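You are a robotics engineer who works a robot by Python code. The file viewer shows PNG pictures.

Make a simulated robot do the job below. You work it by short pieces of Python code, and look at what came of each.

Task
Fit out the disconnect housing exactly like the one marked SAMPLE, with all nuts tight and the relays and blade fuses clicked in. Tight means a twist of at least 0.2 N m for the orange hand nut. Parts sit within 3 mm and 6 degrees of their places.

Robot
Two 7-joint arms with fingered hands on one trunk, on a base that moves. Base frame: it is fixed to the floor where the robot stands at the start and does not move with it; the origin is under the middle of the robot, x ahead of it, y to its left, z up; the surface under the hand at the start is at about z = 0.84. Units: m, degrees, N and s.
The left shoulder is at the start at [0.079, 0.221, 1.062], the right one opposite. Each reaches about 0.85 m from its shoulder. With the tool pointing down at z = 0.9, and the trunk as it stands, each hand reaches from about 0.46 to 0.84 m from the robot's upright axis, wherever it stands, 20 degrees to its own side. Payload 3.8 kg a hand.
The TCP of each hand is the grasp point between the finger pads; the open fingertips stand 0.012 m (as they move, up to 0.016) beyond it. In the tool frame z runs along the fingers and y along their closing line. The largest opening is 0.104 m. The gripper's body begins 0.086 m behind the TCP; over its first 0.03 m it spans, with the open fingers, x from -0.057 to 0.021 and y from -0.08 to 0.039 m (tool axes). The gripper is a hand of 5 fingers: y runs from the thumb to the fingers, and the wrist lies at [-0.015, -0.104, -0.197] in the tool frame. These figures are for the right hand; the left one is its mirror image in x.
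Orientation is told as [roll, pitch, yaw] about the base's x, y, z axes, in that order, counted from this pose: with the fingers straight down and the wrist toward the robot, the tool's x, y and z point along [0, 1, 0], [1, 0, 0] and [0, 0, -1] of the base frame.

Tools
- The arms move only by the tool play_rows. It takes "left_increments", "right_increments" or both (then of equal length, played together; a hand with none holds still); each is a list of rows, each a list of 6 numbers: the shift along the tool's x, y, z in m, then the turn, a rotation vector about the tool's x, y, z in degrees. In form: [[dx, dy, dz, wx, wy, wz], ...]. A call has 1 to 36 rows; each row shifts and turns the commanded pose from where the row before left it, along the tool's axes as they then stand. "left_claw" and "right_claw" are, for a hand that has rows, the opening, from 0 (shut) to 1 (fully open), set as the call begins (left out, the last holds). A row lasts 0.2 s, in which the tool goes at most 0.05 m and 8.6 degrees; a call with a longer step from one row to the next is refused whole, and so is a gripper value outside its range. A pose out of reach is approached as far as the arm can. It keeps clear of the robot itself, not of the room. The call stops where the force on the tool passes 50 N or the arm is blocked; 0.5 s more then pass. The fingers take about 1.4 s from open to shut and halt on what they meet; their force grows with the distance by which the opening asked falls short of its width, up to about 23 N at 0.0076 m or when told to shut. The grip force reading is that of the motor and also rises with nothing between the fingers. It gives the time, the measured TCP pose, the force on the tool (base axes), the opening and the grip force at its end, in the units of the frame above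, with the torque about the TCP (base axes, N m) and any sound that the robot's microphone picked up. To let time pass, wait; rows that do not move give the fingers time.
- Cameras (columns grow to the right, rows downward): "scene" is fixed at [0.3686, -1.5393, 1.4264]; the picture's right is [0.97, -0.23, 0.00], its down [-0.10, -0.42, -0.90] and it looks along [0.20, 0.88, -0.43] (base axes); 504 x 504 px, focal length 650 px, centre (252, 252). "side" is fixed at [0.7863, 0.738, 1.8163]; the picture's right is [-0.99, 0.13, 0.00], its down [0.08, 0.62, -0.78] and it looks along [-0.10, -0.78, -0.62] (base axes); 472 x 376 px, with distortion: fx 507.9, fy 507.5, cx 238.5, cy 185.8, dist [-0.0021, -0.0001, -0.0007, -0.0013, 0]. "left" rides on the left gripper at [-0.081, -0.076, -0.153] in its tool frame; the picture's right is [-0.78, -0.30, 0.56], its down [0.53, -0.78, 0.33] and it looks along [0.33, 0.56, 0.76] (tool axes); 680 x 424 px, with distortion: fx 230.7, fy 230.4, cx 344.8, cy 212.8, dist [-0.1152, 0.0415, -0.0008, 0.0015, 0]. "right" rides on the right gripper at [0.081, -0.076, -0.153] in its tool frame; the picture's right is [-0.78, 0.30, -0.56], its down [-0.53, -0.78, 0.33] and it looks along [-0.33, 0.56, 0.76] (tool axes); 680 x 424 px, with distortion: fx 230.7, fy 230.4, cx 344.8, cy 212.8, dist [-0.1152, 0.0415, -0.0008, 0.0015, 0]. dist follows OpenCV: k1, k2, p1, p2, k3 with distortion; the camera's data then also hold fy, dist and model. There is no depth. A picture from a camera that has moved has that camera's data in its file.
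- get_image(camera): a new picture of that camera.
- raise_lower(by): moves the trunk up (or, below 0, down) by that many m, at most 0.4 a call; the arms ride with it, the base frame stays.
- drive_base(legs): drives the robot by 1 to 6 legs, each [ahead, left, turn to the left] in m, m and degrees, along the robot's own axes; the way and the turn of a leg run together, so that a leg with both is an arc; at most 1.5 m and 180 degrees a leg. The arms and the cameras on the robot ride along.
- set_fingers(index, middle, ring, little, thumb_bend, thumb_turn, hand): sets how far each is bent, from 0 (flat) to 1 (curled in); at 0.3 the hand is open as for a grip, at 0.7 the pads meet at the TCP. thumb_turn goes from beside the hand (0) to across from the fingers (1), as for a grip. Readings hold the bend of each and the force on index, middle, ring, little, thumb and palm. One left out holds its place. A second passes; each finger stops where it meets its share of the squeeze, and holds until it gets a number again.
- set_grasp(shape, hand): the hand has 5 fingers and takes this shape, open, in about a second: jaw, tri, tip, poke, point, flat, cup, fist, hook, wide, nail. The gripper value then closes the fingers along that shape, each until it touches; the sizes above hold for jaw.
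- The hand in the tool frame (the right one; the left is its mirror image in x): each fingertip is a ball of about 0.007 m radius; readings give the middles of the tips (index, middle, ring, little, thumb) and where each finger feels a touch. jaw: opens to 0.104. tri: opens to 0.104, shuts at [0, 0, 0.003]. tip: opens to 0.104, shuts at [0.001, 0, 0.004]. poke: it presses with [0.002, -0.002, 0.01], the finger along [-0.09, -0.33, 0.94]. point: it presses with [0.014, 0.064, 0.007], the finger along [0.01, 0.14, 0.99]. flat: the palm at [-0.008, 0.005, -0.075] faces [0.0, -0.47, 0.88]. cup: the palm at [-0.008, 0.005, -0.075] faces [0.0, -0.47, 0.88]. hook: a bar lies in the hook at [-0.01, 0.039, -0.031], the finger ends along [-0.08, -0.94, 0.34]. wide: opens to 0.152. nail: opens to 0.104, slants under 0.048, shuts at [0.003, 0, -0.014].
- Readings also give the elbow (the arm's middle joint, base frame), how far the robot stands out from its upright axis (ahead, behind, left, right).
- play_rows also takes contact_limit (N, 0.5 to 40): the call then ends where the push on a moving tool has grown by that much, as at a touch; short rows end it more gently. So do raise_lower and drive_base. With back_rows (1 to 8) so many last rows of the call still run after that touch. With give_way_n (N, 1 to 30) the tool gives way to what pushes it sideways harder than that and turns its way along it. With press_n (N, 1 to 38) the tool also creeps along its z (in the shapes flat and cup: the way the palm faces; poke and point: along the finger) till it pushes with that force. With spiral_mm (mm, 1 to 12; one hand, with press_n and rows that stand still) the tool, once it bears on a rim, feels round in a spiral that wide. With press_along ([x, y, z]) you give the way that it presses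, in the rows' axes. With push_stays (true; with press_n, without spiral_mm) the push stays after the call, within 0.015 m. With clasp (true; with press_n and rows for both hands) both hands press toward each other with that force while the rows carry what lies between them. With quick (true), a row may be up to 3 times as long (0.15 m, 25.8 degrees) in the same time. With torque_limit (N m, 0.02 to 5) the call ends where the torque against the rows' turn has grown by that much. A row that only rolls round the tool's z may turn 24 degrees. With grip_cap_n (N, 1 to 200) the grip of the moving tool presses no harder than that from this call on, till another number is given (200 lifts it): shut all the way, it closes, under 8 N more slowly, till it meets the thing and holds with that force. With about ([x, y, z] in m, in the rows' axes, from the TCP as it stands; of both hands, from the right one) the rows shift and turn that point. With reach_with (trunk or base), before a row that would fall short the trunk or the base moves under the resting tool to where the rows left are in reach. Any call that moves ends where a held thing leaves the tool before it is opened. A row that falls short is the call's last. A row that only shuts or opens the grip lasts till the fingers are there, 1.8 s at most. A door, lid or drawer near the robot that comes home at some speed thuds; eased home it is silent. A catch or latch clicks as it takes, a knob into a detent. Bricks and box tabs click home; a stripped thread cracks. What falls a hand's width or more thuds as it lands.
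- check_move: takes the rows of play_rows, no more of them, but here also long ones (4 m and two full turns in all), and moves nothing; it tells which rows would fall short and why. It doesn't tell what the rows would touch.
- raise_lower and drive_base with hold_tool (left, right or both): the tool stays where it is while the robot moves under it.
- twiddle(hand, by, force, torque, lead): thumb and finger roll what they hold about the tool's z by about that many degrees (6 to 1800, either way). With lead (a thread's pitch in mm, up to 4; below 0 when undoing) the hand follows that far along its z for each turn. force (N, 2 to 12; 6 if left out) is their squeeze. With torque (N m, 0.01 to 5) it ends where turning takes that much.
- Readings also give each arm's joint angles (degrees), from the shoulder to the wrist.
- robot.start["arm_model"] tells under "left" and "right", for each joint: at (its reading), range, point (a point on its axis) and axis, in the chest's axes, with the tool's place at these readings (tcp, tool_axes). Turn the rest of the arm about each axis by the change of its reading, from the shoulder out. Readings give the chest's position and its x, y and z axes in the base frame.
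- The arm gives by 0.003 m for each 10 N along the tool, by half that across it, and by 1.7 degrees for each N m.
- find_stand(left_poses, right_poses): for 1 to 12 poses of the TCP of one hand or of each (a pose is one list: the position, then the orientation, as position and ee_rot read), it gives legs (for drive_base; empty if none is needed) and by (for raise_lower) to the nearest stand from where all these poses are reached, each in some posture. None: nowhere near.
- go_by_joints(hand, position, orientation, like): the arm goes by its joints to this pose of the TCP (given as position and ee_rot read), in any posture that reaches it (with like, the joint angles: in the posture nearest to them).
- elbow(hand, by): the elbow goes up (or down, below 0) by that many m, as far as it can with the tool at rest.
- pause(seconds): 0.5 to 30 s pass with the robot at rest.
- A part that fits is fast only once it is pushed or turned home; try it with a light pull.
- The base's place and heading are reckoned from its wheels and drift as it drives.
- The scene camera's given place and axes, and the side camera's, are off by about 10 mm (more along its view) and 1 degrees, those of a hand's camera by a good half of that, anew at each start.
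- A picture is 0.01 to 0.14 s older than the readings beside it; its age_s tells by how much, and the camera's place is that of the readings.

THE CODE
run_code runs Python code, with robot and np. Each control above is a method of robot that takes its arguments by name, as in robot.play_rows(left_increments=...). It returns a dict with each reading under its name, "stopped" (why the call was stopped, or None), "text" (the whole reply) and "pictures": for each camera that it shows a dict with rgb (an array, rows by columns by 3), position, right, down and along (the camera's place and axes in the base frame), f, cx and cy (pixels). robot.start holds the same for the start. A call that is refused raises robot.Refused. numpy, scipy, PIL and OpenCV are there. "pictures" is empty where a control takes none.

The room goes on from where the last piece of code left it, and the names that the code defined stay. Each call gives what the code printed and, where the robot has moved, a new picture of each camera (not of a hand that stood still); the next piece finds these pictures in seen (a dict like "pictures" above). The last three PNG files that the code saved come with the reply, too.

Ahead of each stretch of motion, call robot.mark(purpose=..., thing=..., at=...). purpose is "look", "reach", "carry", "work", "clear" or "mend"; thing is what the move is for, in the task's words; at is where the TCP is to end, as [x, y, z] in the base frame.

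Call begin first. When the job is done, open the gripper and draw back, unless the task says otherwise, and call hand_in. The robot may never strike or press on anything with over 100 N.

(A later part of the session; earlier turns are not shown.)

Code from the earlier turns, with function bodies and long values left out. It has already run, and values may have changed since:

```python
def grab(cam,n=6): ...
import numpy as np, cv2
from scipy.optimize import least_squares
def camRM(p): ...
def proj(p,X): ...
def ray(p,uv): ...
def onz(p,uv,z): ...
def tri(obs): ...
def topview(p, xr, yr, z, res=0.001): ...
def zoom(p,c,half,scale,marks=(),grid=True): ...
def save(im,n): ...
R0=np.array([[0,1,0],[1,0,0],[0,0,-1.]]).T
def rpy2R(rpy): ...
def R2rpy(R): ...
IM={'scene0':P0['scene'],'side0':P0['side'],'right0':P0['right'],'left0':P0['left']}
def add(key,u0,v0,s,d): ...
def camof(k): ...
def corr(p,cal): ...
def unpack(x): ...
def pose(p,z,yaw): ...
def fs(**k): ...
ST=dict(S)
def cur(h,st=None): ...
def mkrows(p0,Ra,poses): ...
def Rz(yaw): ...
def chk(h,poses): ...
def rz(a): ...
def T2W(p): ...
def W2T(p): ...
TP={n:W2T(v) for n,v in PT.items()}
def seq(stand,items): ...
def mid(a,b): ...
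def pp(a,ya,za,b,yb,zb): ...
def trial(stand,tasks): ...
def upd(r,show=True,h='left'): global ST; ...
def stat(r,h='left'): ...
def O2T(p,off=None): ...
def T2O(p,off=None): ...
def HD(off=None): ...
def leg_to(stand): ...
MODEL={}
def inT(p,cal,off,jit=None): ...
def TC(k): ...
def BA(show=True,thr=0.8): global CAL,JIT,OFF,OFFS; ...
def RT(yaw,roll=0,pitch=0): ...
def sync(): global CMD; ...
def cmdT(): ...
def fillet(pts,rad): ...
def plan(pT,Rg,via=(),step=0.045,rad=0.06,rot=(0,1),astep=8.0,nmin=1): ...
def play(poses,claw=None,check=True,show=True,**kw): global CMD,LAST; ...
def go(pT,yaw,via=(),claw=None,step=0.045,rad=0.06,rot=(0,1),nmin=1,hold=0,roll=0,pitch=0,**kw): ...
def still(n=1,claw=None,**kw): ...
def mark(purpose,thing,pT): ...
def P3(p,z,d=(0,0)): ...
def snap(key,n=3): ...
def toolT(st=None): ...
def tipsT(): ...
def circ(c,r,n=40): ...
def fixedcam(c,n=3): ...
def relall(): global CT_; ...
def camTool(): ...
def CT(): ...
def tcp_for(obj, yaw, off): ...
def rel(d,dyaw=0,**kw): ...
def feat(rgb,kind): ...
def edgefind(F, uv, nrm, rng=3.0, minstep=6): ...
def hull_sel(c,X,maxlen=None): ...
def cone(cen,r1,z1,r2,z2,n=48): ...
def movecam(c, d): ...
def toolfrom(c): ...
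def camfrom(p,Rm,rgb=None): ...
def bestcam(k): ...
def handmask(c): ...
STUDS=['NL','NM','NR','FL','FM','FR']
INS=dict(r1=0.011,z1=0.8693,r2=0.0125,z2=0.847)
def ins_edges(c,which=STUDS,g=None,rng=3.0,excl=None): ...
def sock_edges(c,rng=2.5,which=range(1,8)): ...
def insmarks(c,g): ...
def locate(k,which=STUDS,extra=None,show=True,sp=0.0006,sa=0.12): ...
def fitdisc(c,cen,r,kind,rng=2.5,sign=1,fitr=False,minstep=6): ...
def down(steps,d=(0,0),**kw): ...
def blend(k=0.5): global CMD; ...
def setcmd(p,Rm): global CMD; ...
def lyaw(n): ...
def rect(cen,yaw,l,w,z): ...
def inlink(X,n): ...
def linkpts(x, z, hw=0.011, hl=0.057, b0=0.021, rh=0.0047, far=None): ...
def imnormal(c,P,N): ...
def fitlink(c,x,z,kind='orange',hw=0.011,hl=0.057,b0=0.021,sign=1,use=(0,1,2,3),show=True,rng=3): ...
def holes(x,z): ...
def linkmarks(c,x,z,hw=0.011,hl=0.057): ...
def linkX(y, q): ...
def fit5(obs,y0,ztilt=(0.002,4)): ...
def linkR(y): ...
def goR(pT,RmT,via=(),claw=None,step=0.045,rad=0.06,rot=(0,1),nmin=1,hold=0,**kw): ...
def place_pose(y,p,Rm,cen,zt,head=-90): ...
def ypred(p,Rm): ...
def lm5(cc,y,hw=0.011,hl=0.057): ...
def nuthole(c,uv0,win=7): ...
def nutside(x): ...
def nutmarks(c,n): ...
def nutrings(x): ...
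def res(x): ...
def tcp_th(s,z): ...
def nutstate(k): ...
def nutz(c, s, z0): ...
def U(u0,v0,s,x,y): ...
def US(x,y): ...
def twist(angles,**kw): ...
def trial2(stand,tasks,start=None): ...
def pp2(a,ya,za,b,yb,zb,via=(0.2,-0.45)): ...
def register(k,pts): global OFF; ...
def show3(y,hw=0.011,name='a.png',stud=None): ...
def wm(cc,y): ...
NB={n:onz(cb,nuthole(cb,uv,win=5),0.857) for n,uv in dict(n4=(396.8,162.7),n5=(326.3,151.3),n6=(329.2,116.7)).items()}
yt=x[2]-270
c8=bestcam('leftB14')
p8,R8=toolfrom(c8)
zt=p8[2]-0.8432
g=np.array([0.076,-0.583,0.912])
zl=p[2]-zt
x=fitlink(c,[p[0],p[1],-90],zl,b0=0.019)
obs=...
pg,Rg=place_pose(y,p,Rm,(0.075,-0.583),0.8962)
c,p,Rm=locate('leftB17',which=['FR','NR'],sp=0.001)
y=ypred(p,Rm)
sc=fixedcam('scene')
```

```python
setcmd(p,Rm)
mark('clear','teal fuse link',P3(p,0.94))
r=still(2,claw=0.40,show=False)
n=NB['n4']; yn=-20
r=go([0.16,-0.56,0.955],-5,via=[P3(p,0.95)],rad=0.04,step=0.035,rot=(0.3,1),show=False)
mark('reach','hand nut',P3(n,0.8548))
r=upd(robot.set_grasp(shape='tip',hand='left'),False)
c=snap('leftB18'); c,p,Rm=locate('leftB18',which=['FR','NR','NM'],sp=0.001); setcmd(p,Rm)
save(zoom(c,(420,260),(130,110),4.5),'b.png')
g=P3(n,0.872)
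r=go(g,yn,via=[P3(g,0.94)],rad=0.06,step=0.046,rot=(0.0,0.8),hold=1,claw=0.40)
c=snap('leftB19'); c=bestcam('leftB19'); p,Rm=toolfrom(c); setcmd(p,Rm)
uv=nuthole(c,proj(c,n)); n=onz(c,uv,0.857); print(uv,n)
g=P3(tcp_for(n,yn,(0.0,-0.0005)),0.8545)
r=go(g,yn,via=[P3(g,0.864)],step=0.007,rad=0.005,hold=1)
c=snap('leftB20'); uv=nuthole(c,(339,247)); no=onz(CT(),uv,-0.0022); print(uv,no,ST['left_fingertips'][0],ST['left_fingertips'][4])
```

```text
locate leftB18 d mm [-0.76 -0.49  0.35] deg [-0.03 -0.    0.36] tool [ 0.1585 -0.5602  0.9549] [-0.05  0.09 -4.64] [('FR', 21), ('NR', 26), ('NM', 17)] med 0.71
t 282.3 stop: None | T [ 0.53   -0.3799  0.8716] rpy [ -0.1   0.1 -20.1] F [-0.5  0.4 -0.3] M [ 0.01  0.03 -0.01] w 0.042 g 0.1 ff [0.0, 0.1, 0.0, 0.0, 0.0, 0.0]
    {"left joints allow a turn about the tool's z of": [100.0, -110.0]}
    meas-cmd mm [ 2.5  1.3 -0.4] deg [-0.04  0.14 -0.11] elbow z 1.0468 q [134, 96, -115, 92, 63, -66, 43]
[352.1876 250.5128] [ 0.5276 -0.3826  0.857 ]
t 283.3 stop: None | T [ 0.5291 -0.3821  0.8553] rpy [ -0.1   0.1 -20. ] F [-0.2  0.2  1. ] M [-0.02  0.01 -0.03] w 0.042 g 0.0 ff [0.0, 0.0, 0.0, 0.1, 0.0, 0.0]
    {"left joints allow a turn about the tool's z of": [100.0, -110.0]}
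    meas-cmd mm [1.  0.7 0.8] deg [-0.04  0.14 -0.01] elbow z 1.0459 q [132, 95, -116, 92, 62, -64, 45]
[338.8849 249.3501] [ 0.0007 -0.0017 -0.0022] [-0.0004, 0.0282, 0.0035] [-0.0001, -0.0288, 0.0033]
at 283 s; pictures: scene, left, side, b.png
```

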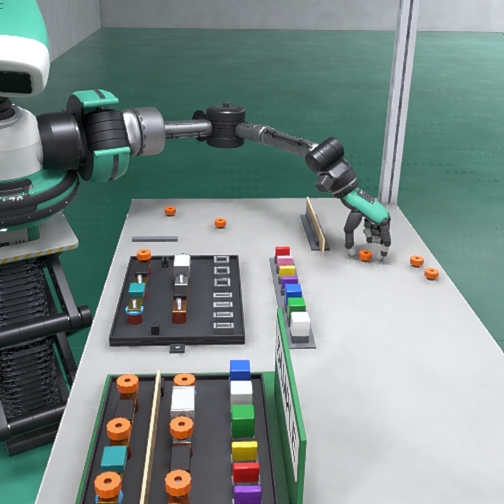

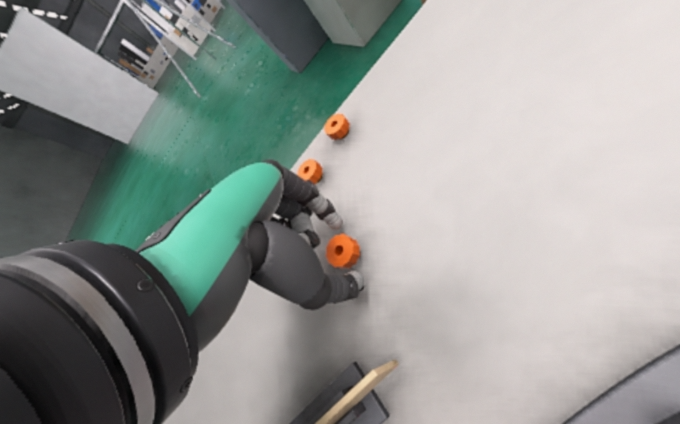

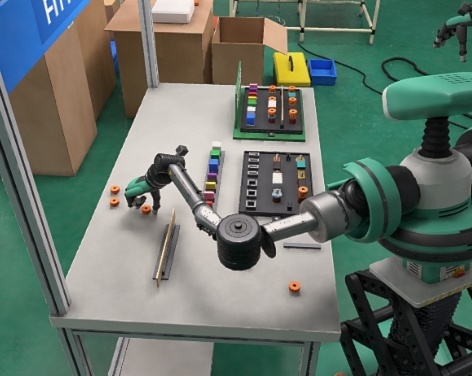

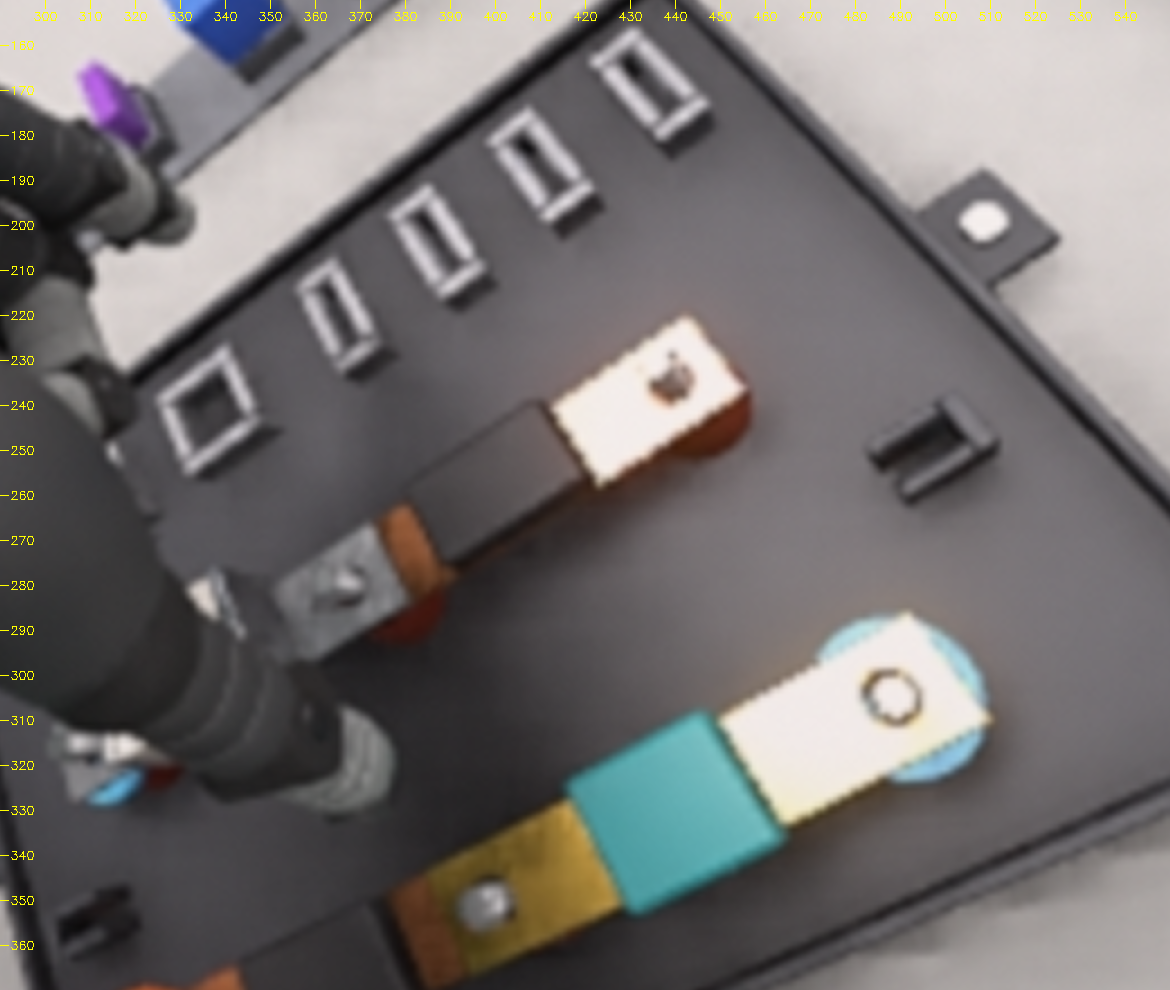

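```python
lib9='''
SOCKV={1:-0.413,2:-0.463,3:-0.513,4:-0.563,5:-0.598,6:-0.633,7:-0.668}
SK=dict(u=0.225,zr=0.862,zb=0.862,ru=0.0145,rv=0.0145,bu=0.0165,bv=0.007,dv=0.0)
def rectpts(cu,cv,z,hu,hv,st=0.002,m=0.002):
    P=[];N=[]
    for t in np.linspace(-1,1,9 if True else 0):
        P+=[(cu+t*(hu-m),cv+hv,z),(cu+t*(hu-m),cv-hv,z),(cu+hu,cv+t*(hv-m),z),(cu-hu,cv+t*(hv-m),z)]; N+=[(0,1,0),(0,-1,0),(1,0,0),(-1,0,0)]
    return np.array(P),np.array(N,float)
def sockpts(i,g):
    return rectpts(g['u'],SOCKV[i]+g['dv'],g['zr'] if i<4 else g['zb'],g['ru'] if i<4 else g['bu'],g['rv'] if i<4 else g['bv'])
def sock_edges(c,which,g,rng=2.0):
    F=feat(c['rgb'],'gray'); out=[]; hm=handmask(c)
    for i in which:
        P,N=sockpts(i,g)
        if ((P[0]-c['position'])@np.asarray(c['along']))<0.05: continue
        u,n=imnormal(c,P,N)
        if u.min()<-20 or u[:,0].max()>700 or u[:,1].max()>450: continue
        m,ok=edgefind(F,u,n,rng,15)
        ok&=~hm[np.clip(u[:,1].astype(int),0,423),np.clip(u[:,0].astype(int),0,679)]
        if ok.sum()>12: out.append((i,ok,m[ok],n[ok]))
    return out
def locate2(k,socks=range(1,8),studs=(),extra=None,show=True,sp=0.001,sa=0.12):
    c0=bestcam(k); d=np.zeros(6)
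    for it in range(4):
        cc=movecam(c0,d); E=sock_edges(cc,socks,SK,2.2 if it==0 else 1.3); E2=ins_edges(cc,studs,rng=2.0) if studs else []
        def res(d):
            cc=movecam(c0,d)
            r=[np.sum((proj(cc,sockpts(i,SK)[0][ok])-m)*n,1)/0.8 for i,ok,m,n in E]
            r+=[np.sum((proj(cc,cone(MODEL['t'+s],INS['r1'],INS['z1'],INS['r2'],INS['z2'])[h])-m)*n,1)/1.2 for s,h,m,n in E2]
            if extra: r+=[(proj(cc,X)-uv)/0.3 for X,uv in extra]
            return np.concatenate(r+[d/np.r_[[sp,sp,0.0006],[np.radians(sa)]*3]])
        sol=least_squares(res,d,loss='soft_l1',x_scale='jac'); d=sol.x
    c=movecam(c0,d); p,Rm=toolfrom(c)
    if show: print('locate2',k,'d mm',(d[:3]*1000).round(2),'deg',np.degrees(d[3:]).round(2),'tool',p.round(4),R2rpy(Rm).round(2),[(i,int(ok.sum())) for i,ok,m,n in E],'med',np.median(np.abs(sol.fun)).round(2))
    return c,p,Rm
def sockmarks(c): return [proj(c,rect((SK['u'],SOCKV[i]+SK['dv']),0,2*(SK['ru'] if i<4 else SK['bu']),2*(SK['rv'] if i<4 else SK['bv']),SK['zr'] if i<4 else SK['zb'])) for i in SOCKV]
'''
open('lib9.py','w').write(lib9); exec(lib9)
keys={'leftA4':STUDS,'leftA5':STUDS,'leftA14':['NM','FM','FR'],'leftA15':['NM','FM','FR'],'leftA16':['FM','FR'],'leftA35':['FM','FR'],'leftB4':['FR','NM'],'leftB0':['FM','FR']}
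cams={k:locate(k,which=w,show=False)[0] for k,w in keys.items()}
nm=list(SK)
for it in range(3):
    E={k:sock_edges(cams[k],range(1,8),SK,2.2 if it==0 else 1.3) for k in keys}
    def res(x):
        g=dict(zip(nm,x)); return np.concatenate([np.sum((proj(cams[k],sockpts(i,g)[0][ok])-m)*n,1)/0.3 for k in keys for i,ok,m,n in E[k]])
    sol=least_squares(res,[SK[n] for n in nm],loss='soft_l1',x_scale=1e-3); SK.update(zip(nm,sol.x))
print({k:round(v,5) for k,v in SK.items()},np.median(np.abs(sol.fun))*0.3)
for i in range(1,8):
    def res(x):
        return np.concatenate([np.sum((proj(cams[k],sockpts(j,SK)[0][ok]+[x[0],x[1],0])-m)*n,1)/0.3 for k in keys for j,ok,m,n in E[k] if j==i])
    try: print(i,(least_squares(res,[0,0],loss='soft_l1',x_scale=1e-3).x*1000).round(2),end='; ')
    except Exception as e: print(i,'none',end='; ')
print()
for k in('leftB10','leftB15','leftB16','leftB18'): locate2(k)
c=locate2('leftB18',show=False)[0]
save(zoom(c,(385,205),(70,55),9,sockmarks(c)),'a.png')
```

```text
{'u': np.float64(0.22524), 'zr': np.float64(0.86273), 'zb': np.float64(0.86268), 'ru': np.float64(0.01548), 'rv': np.float64(0.01469), 'bu': np.float64(0.01733), 'bv': np.float64(0.00761), 'dv': np.float64(0.00012)} 0.12144388095219413
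1 none; 2 [ 0.01 -0.32]; 3 [ 0.04 -0.13]; 4 [ 0.07 -0.03]; 5 [0.05 0.06]; 6 [-0.05  0.06]; 7 [-0.08  0.1 ]; 
locate2 leftB10 d mm [-0.44  0.25  0.01] deg [-0.05 -0.16  0.12] tool [ 0.1498 -0.4924  0.918 ] [ 0.06 -0.07 -0.  ] [(3, 36), (4, 36), (5, 36), (6, 36), (7, 36)] med 0.25
locate2 leftB15 d mm [-0.12 -0.53 -0.11] deg [-0.05  0.03  0.03] tool [ 0.076  -0.5852  0.9138] [ 0.09 -0.13  0.  ] [(4, 22), (5, 36), (6, 36), (7, 36)] med 0.16
locate2 leftB16 d mm [ 0.4  -1.05  0.16] deg [-0.08 -0.    0.02] tool [ 0.0764 -0.5819  0.9053] [-0.42 -0.03  0.47] [(4, 29), (5, 36), (6, 36), (7, 36)] med 0.14
locate2 leftB18 d mm [-0.25 -0.26  0.51] deg [-0.09 -0.08  0.09] tool [ 0.159 -0.56   0.955] [-0.1   0.01 -4.92] [(4, 31), (5, 36), (6, 36), (7, 36)] med 0.23
at 283 s; pictures: a.png
```

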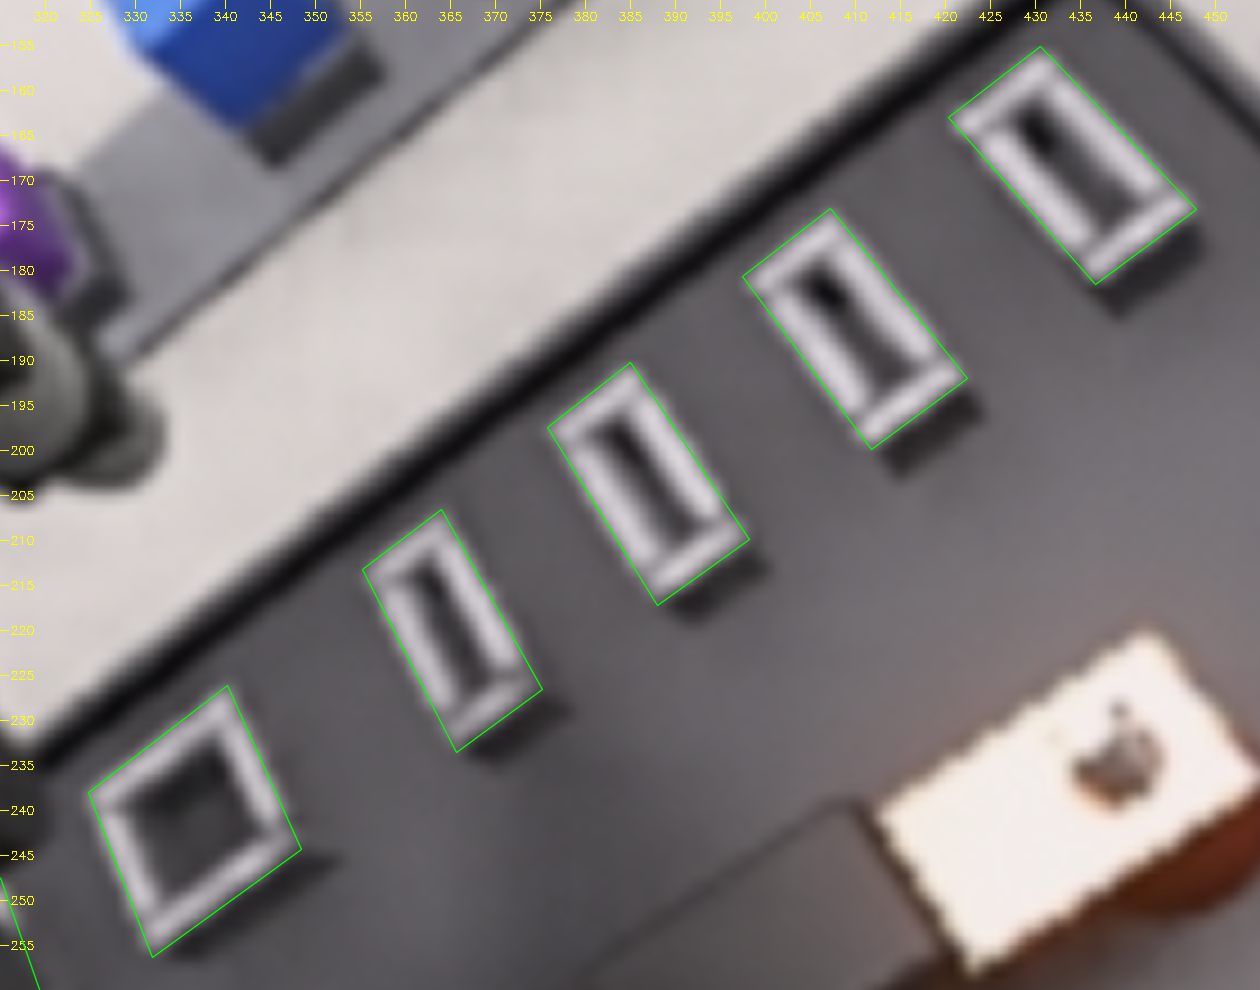

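```python
dd=rz(yn)@R0@np.array([no[0],no[1]+0.0004,0]); r=rel(dd+[0,0,-0.0003],claw=0.0,grip_cap_n=5,hold=7); print(ST['left_fingertips'])
u0=nutstate('leftB21')
mark('carry','hand nut',P3(TP['tFR'],0.898))
p=cmdT()[0]; dv=np.array([-0.84,-0.545,0])
ps=[(T2O(p+dv*s*0.001+[0,0,z*0.001]),CMD[1]) for s,z in [(0,1),(0,3),(1,5),(4,6.5),(9,7.5),(16,8),(24,8.5),(31,9),(36,9.5),(38,10)]]
r=play(ps); u1=nutstate('leftB22')
save(np.hstack([zoom(dict(rgb=np.clip(255*(IM[k]['rgb']/255.)**0.7,0,255).astype(np.uint8)),(343,248),(26,28),9) for k in('leftB20','leftB21','leftB22')]),'a.png')
```

```text
t 285.4 stop: None | T [ 0.5283 -0.3815  0.8554] rpy [ -0.1   0.  -20. ] F [-0.9 -0.2  0.4] M [ 0.03  0.02 -0.01] w 0.0175 g 5.2 ff [5.7, 0.0, 0.0, 0.0, 5.8, 0.0]
    {'left_mean force': [0.11, 0.06, 0.25], 'left_touch': [[-0.0004, 0.0123, 0.0054], None, None, None, [0.0001, -0.0126, 0.0031]], 'right_mean force': [0.05, -0.1, 0.15], "left joints allow a turn about the tool's z of": [100.0, -120.0]}
    meas-cmd mm [1.2 0.2 1.2] deg [-0.09  0.05 -0.01] elbow z 1.0444 q [132, 96, -116, 92, 62, -64, 45]
[[0.0004, 0.0168, 0.0053], [0.0088, -0.0044, -0.0568], [0.0243, -0.0061, -0.0631], [0.0362, -0.007, -0.0686], [-0.0005, -0.0188, 0.0037]]
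   hole [338.58 247.71] w 0.0175 ff [5.7, 0.0, 0.0, 0.0, 5.8, 0.0] touch [[-0.0004, 0.0123, 0.0054], None, None, None, [0.0001, -0.0126, 0.0031]]
t 287.9 stop: None | T [ 0.4946 -0.4035  0.8648] rpy [ -0.1   0.  -20. ] F [-0.3 -0.  -0.3] M [-0.01 -0.01  0.01] w 0.0175 g 5.4 ff [5.8, 0.0, 0.0, 0.0, 5.7, 0.0]
    {'left_touch': [[-0.0001, 0.0119, 0.005], None, None, None, [0.0, -0.013, 0.0041]], "left joints allow a turn about the tool's z of": [120.0, -130.0]}
    meas-cmd mm [-0.5 -1.1  0.6] deg [-0.09  0.05 -0.01] elbow z 1.0502 q [131, 96, -114, 99, 60, -68, 51]
   hole [338.69 247.8 ] w 0.0175 ff [5.8, 0.0, 0.0, 0.0, 5.7, 0.0] touch [[-0.0001, 0.0119, 0.005], None, None, None, [0.0, -0.013, 0.0041]]
at 288 s; pictures: scene, left, side, a.png
```

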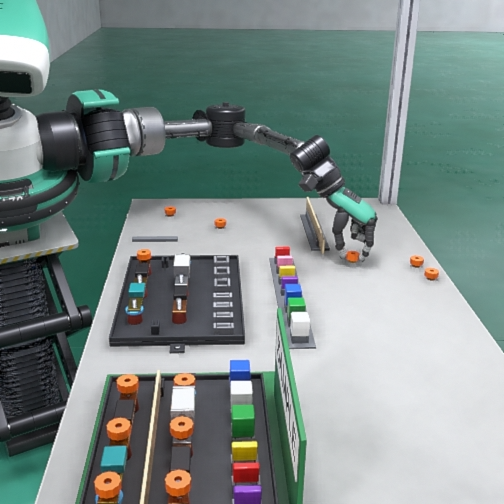

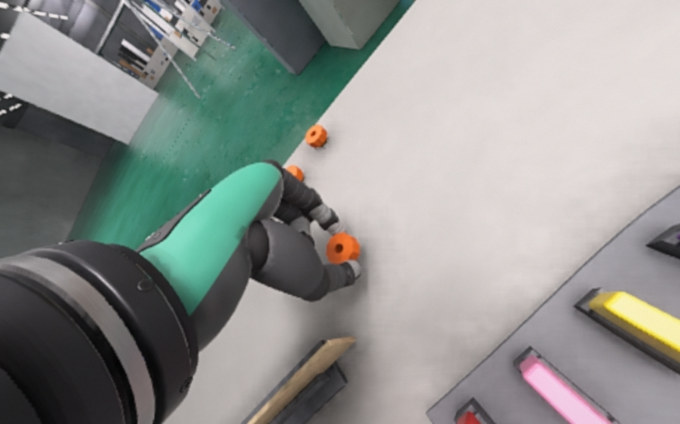

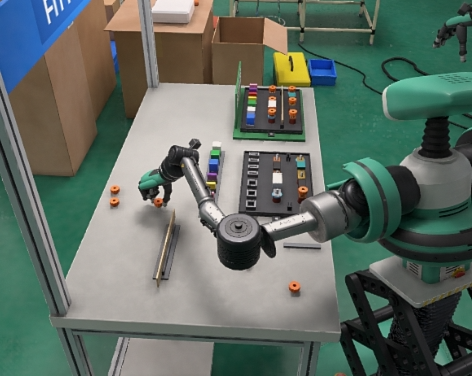

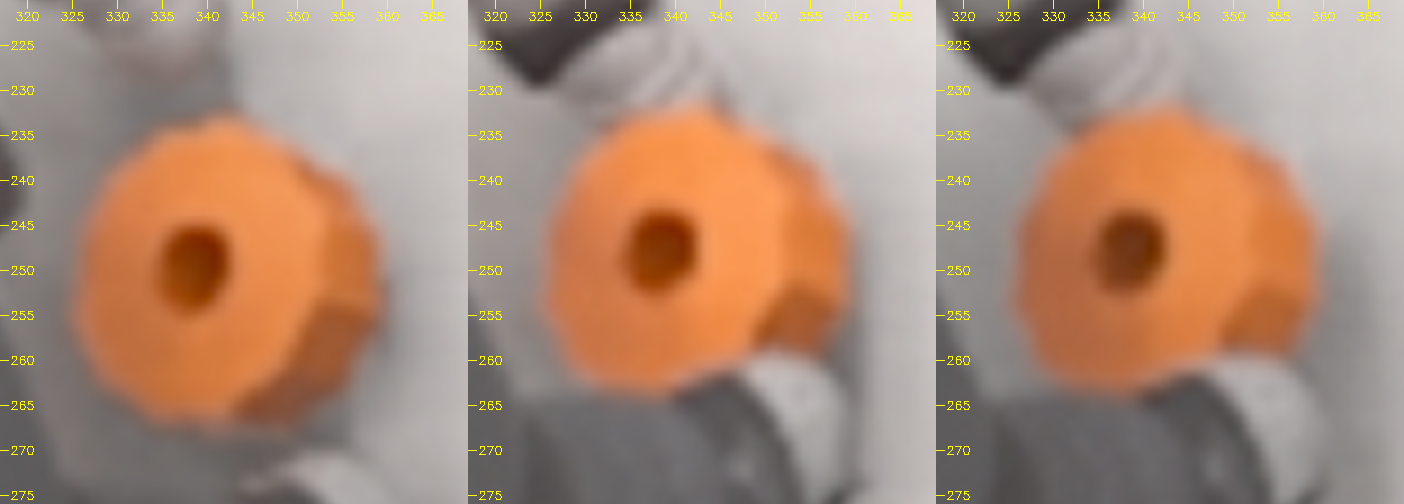

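```python
import inspect
print(cmdT())
print(TP)
print(NB)
```

```text
(array([ 0.4951, -0.4024,  0.8642]), array([  0.,   0., -20.]))
{'tNL': array([ 0.075 , -0.448 ,  0.8911]), 'tFL': array([ 0.15  , -0.448 ,  0.8906]), 'tNM': array([ 0.075 , -0.538 ,  0.8908]), 'tFM': array([ 0.15  , -0.538 ,  0.8907]), 'tNR': array([ 0.075 , -0.628 ,  0.8905]), 'tFR': array([ 0.15  , -0.628 ,  0.8908]), 'bNL': array([ 0.075 , -0.448 ,  0.8693]), 'bFL': array([ 0.15  , -0.448 ,  0.8691]), 'bNM': array([ 0.075, -0.538,  0.869]), 'bFM': array([ 0.15  , -0.538 ,  0.8693]), 'bNR': array([ 0.075 , -0.628 ,  0.8692]), 'bFR': array([ 0.15  , -0.628 ,  0.8693]), 'S1': array([ 0.225 , -0.4133,  0.862 ]), 'S2': array([ 0.225, -0.464,  0.862]), 'S3': array([ 0.2249, -0.5132,  0.8622]), 'S4': array([ 0.2247, -0.5638,  0.8619]), 'S5': array([ 0.2248, -0.5983,  0.8618]), 'S6': array([ 0.2248, -0.6335,  0.8618]), 'S7': array([ 0.2249, -0.6683,  0.8618]), 'cNL': array([ 0.04  , -0.3845,  0.8564]), 'cFL': array([ 0.2593, -0.3833,  0.8563]), 'cNR': array([ 0.04  , -0.6929,  0.8564]), 'cFR': array([ 0.2591, -0.6918,  0.8564]), 'scR': array([ 0.1503, -0.7054,  0.8461]), 'scL': array([ 0.1502, -0.3712,  0.8461]), 'n1': array([ 0.0692, -0.0502,  0.8563]), 'n2': array([ 0.1051, -0.1164,  0.8564]), 'n3': array([ 0.2262, -0.1945,  0.8565]), 'w1': array([ 0.05  , -0.2683,  0.8513]), 'w2': array([ 0.1101, -0.2681,  0.8513]), 'n4': array([ 0.5275, -0.379 ,  0.8565]), 'n5': array([ 0.6288, -0.4069,  0.8564]), 'n6': array([ 0.6417, -0.4648,  0.8564]), 'TEa': array([ 0.5021, -0.5548,  0.8429]), 'TEb': array([ 0.5838, -0.517 ,  0.8429]), 'WHa': array([ 0.511 , -0.3095,  0.8429]), 'WHb': array([ 0.5826, -0.2549,  0.843 ]), 'K2a': array([ 0.529 , -0.1463,  0.843 ]), 'BtL': array([ 0.4402, -0.1001,  0.8786]), 'BtR': array([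 0.4406, -0.3579,  0.8786]), 'BbR': array([ 0.4405, -0.359 ,  0.8476]), 'red': array([ 0.3507, -0.3936,  0.8774]), 'pink': array([ 0.3507, -0.438 ,  0.8773]), 'yellow': array([ 0.3507, -0.4837,  0.8776]), 'purple': array([ 0.3507, -0.5287,  0.8774]), 'blue': array([ 0.3507, -0.5834,  0.8853]), 'green': array([ 0.3507, -0.6325,  0.8853]), 'white': array([ 0.3506, -0.6825,  0.8852]), 'K1a': array([ 0.1938, -0.1313,  0.843 ]), 'K1b': array([ 0.2799, -0.1051,  0.843 ]), 'K2b': array([ 0.5951, -0.0851,  0.8429]), 'BbL': array([ 0.4415, -0.0978,  0.8465]), 'K1': array([ 0.2368, -0.1182,  0.843 ]), 'K2': array([ 0.562 , -0.1157,  0.843 ]), 'WH': array([ 0.5468, -0.2822,  0.8429]), 'TE': array([ 0.543 , -0.5359,  0.8429]), 'B': array([ 0.4408, -0.2278,  0.8714]), 'smpScrew': array([ 0.1695, -0.8008,  0.8589])}
{'n4': array([ 0.5275, -0.3811,  0.857 ]), 'n5': array([ 0.6282, -0.4096,  0.857 ]), 'n6': array([ 0.6413, -0.4674,  0.857 ])}
at 288 s; pictures: none, as the robot has not moved
```

```python
from PIL import Image
a=robot.get_image(camera='scene'); b=robot.get_image(camera='side')
print(a.keys())
pa=a['pictures']['scene']['rgb'] if 'pictures' in a else a['rgb']
pb=b['pictures']['side']['rgb'] if 'pictures' in b else b['rgb']
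Image.fromarray(pa).resize((1008,1008),Image.LANCZOS).save('sc.png')
Image.fromarray(pb).resize((1416,1128),Image.LANCZOS).save('sd.png')
c=snap('leftB23',2)
Image.fromarray(np.clip(c['rgb'],0,255).astype(np.uint8)).resize((1360,848),Image.LANCZOS).save('lf.png')
print(nuthole(c,(338.7,247.8)))
print(MODEL)
print(SK,SOCKV)
```

```text
dict_keys(['stopped', 'text', 'taken', 'pictures'])
[338.6732 247.79  ]
{'tNL': (0.075, -0.448), 'bNL': (0.075, -0.448), 'tNM': (0.075, -0.538), 'bNM': (0.075, -0.538), 'tNR': (0.075, -0.628), 'bNR': (0.075, -0.628), 'tFL': (0.15, -0.448), 'bFL': (0.15, -0.448), 'tFM': (0.15, -0.538), 'bFM': (0.15, -0.538), 'tFR': (0.15, -0.628), 'bFR': (0.15, -0.628)}
{'u': np.float64(0.22523930925875507), 'zr': np.float64(0.8627307249009278), 'zb': np.float64(0.8626821011149428), 'ru': np.float64(0.015480395774768925), 'rv': np.float64(0.014687174643742236), 'bu': np.float64(0.01733426341920496), 'bv': np.float64(0.007608403040116079), 'dv': np.float64(0.00012027296183415693)} {1: -0.413, 2: -0.463, 3: -0.513, 4: -0.563, 5: -0.598, 6: -0.633, 7: -0.668}
at 288 s; pictures: sc.png, sd.png, lf.png
```

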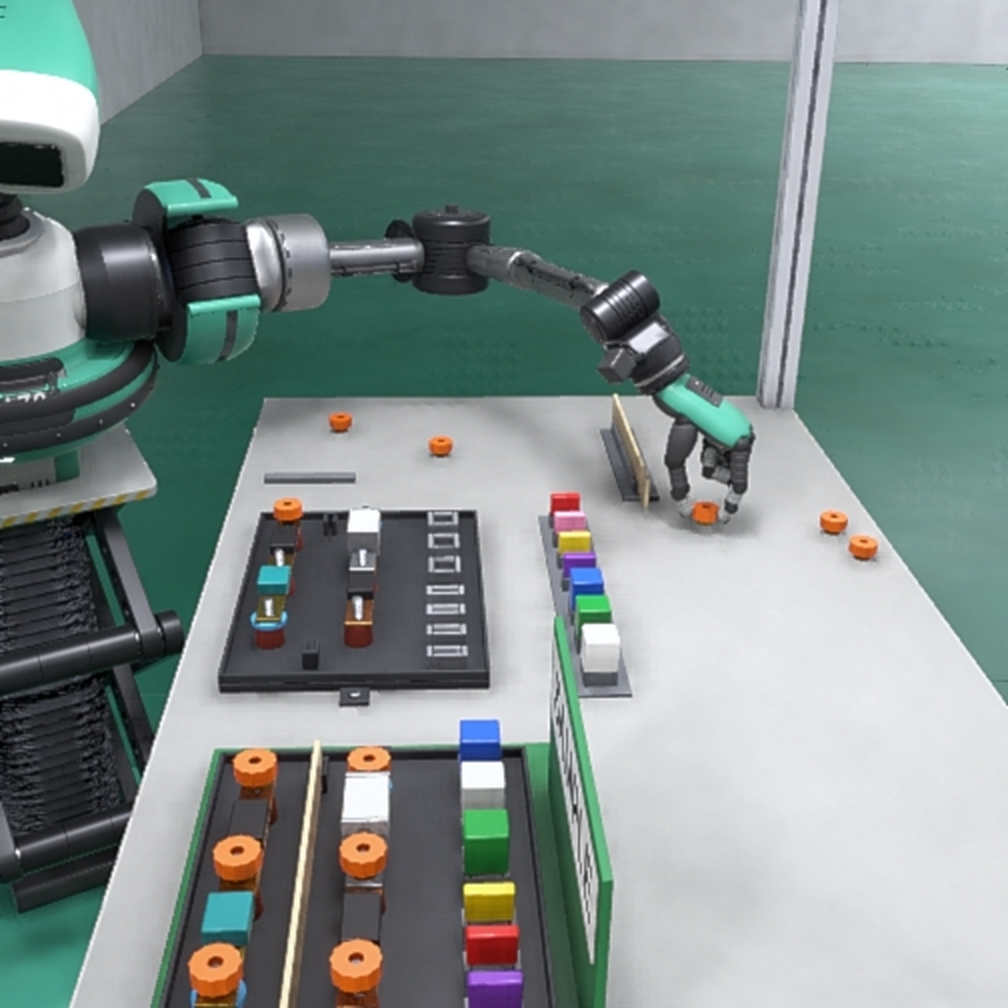

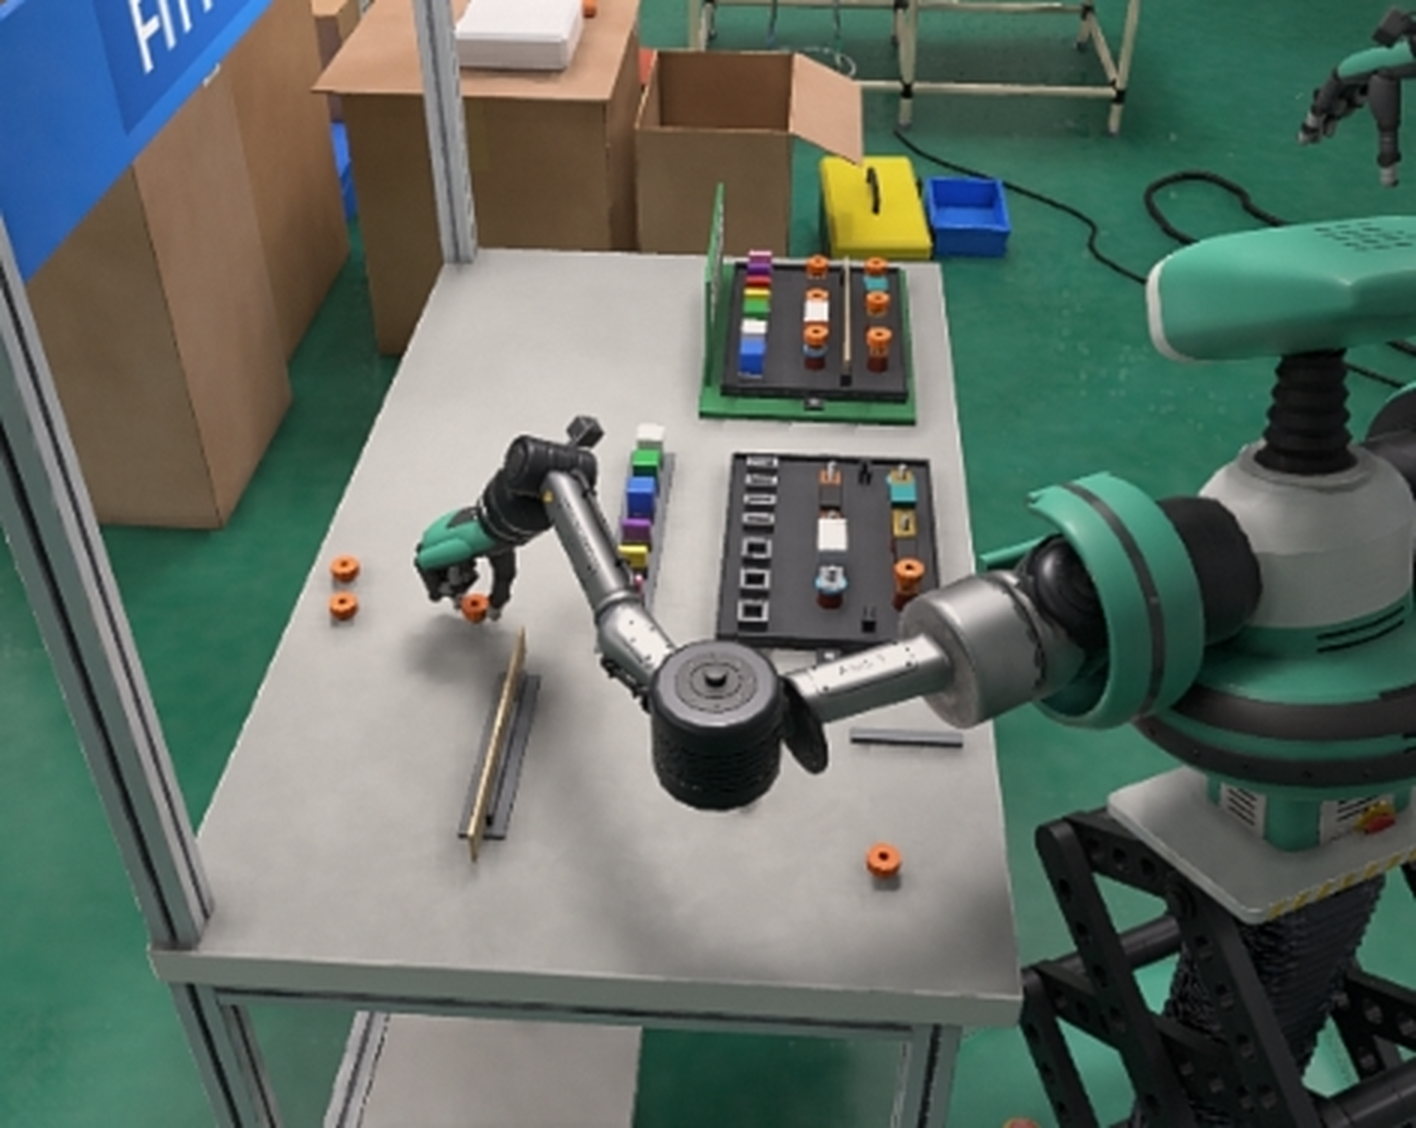

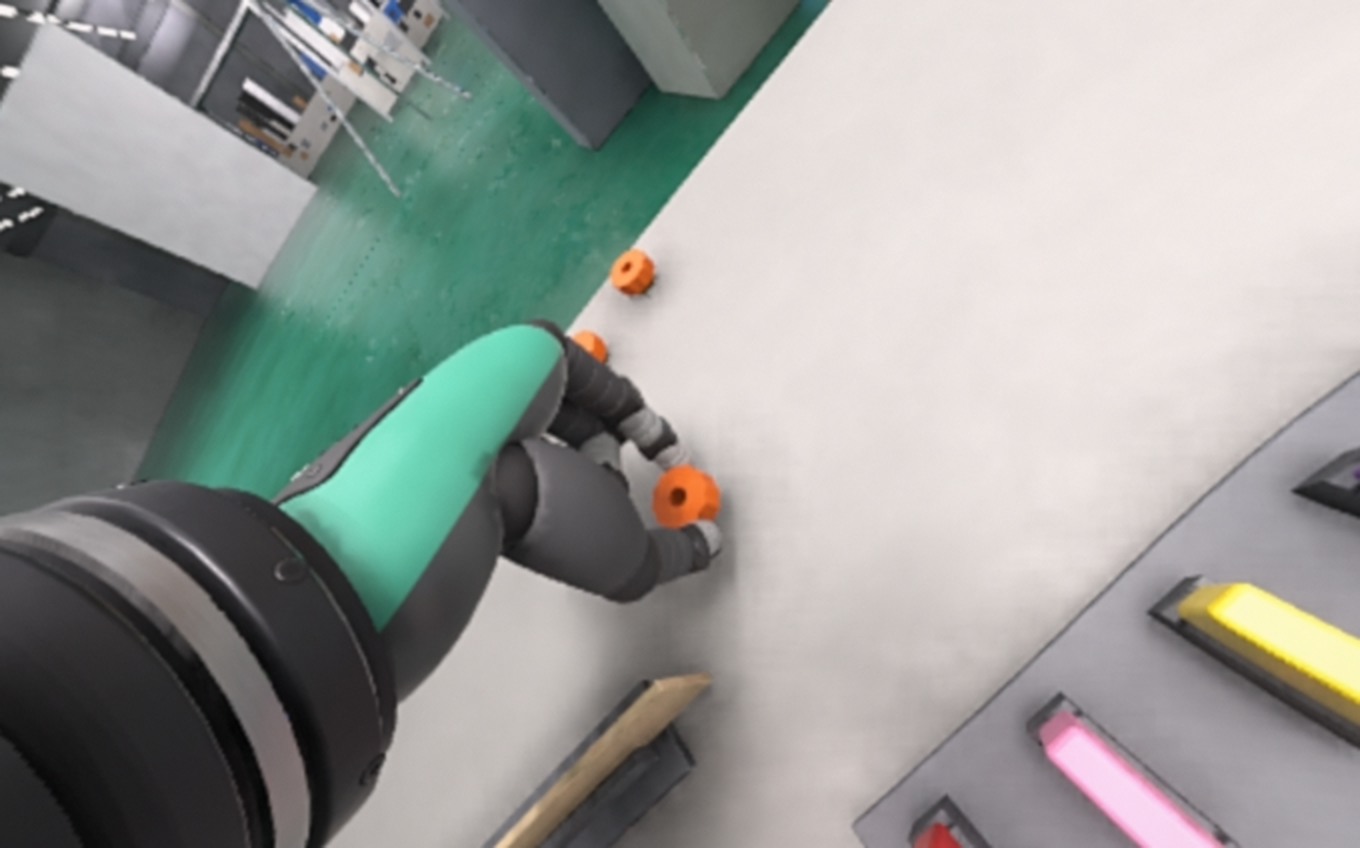

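```python
tg=P3(MODEL['tFR'],0.914)
mark('carry','hand nut',P3(MODEL['tFR'],0.897))
r=go(tg,-5,via=[(0.435,-0.445,0.914)],step=0.014,rad=0.04)
uv=nutstate('leftB24')
cam,p,Rm=locate2('leftB24')
print(p,cmdT())
n=onz(cam,nuthole(cam,uv),p[2]+0.002); print('nut',n, 'err mm',(n[:2]-MODEL['tFR'])*1000)
```

```text
t 294.9 stop: None | T [ 0.1507 -0.6275  0.914 ] rpy [ 0.1  0.2 -5.3] F [ 0.   0.4 -0.5] M [-0.02  0.01 -0.02] w 0.0175 g 5.4 ff [5.6, 0.0, 0.1, 0.0, 5.6, 0.1]
    {'left_touch': [[-0.0003, 0.0123, 0.0048], None, None, None, [-0.0012, -0.0133, 0.0028]], "left joints allow a turn about the tool's z of": [260.0, -80.0]}
    meas-cmd mm [ 0.7  0.5 -0. ] deg [ 0.15  0.17 -0.31] elbow z 1.143 q [126, 38, -106, 107, 75, -103, 121]
   hole [339.42 247.32] w 0.0175 ff [5.6, 0.0, 0.1, 0.0, 5.6, 0.1] touch [[-0.0003, 0.0123, 0.0048], None, None, None, [-0.0012, -0.0133, 0.0028]]
locate2 leftB24 d mm [ 0.92 -0.43  0.26] deg [-0.01 -0.03  0.  ] tool [ 0.151  -0.6287  0.9137] [ 0.12  0.2  -5.29] [(7, 36)] med 0.12
[ 0.151  -0.6287  0.9137] (array([ 0.15 , -0.628,  0.914]), array([ 0.,  0., -5.]))
nut [ 0.1507 -0.629   0.9157] err mm [ 0.6833 -1.0053]
at 295 s; pictures: scene, left, side
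```

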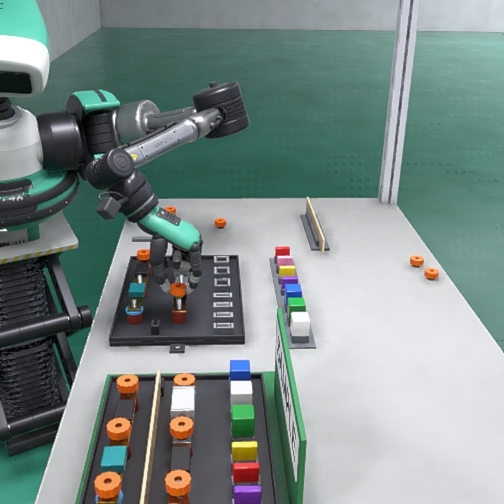

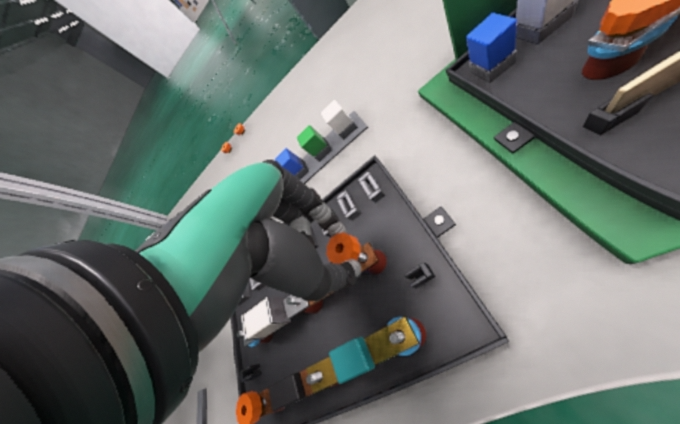

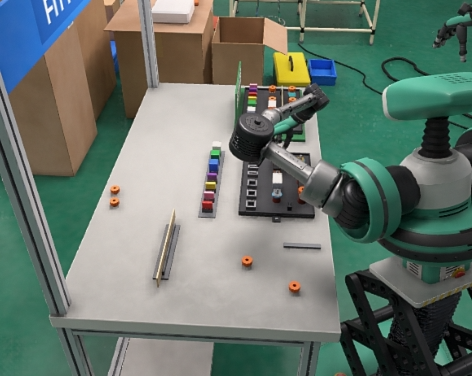

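```python
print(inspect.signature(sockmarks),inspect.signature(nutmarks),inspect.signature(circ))
mk=[proj(cam,TP[n]) for n in ['tFR','tNR','tNM','scR','S7','S6']]
try:
    print(type(sockmarks(cam,7)))
except Exception as e: print(e)
im=zoom(cam,(375,265),100,7,marks=mk)
save(im,'z.png')
```

```text
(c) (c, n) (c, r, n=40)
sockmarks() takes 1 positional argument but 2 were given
at 295 s; pictures: z.png
```

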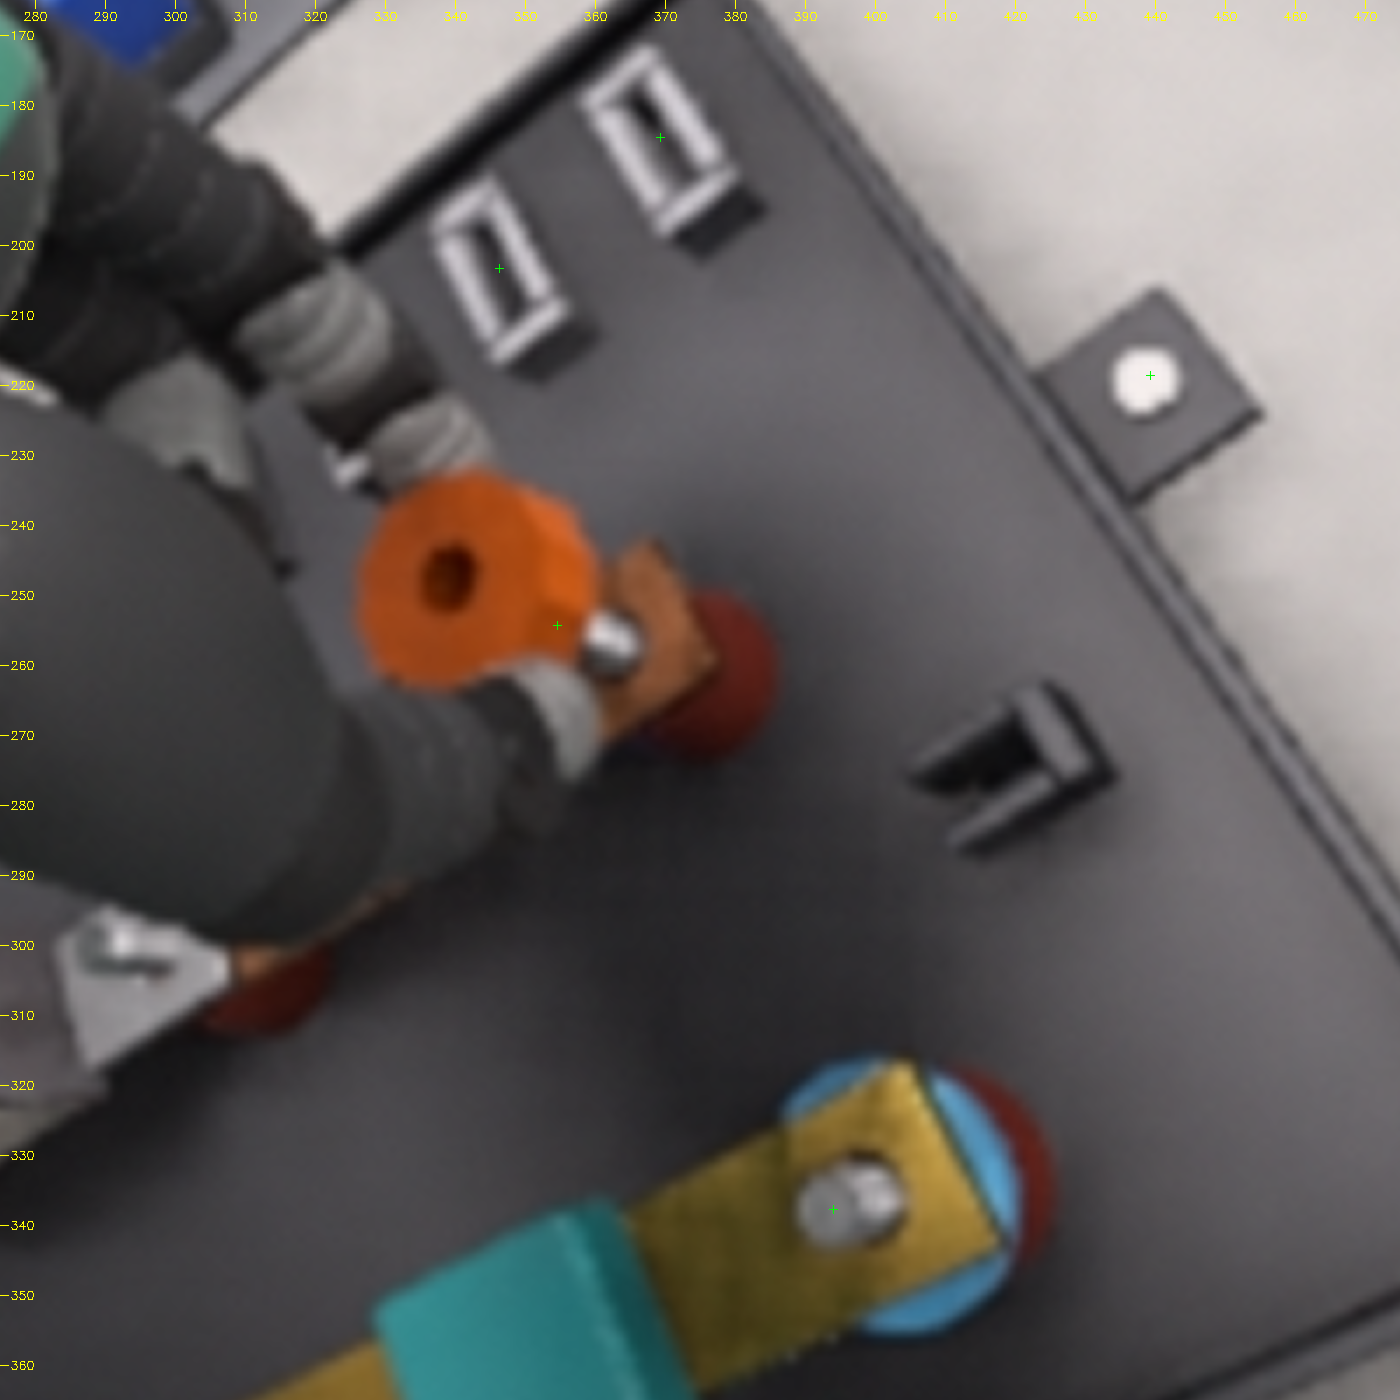

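```python
r=down([3,3,2,1.5,1.5,1,1,1,1,1,1],d=(-0.0007,0.001),contact_limit=2)
uv=nutstate('leftB25')
cam,p,Rm=locate2('leftB25')
print(nutz(cam,'FR',0.899))
mk=[proj(cam,TP[n]) for n in ['tFR','tNR','tNM','scR','S7','S6']]
save(zoom(cam,(360,255),60,8,marks=mk),'z.png')
```

```text
t 296.4 stop: stopped in row 5 (left hand): the force on the tool changed by as much as was asked; the commanded pose now lies on the row's line, as far along as the tool got | T [ 0.1506 -0.628   0.9055] rpy [ 0.1  0.1 -5.3] F [ 0.9 -0.2  1.3] M [-0.   -0.04  0.01] w 0.019 g 4.8 ff [6.6, 0.0, 0.0, 0.0, 5.8, 0.0]
    {'left_touch': [[0.0003, 0.0125, 0.004], None, None, None, [-0.0001, -0.0141, 0.003]], "left joints allow a turn about the tool's z of": [260.0, -70.0], 'stopped in row 5 (left hand)': "the force on the tool changed by as much as was asked; the commanded pose now lies on the row's line, as far along as the tool got"}
    meas-cmd mm [ 1.3 -1.   8.5] deg [ 0.12  0.07 -0.31] elbow z 1.1402 q [126, 38, -106, 108, 74, -103, 122]
   hole [338.61 248.43] w 0.019 ff [6.6, 0.0, 0.0, 0.0, 5.8, 0.0] touch [[0.0003, 0.0125, 0.004], None, None, None, [-0.0001, -0.0141, 0.003]]
locate2 leftB25 d mm [0.25 0.66 0.24] deg [ 0.   -0.02  0.01] tool [ 0.1503 -0.6278  0.9049] [ 0.14  0.08 -5.32] [(7, 36)] med 0.16
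(np.float64(0.9074179191700509), array([ 0.4275, -1.1628]), array([338.6088, 248.4231]))
at 296 s; pictures: scene, left, side, z.png
```

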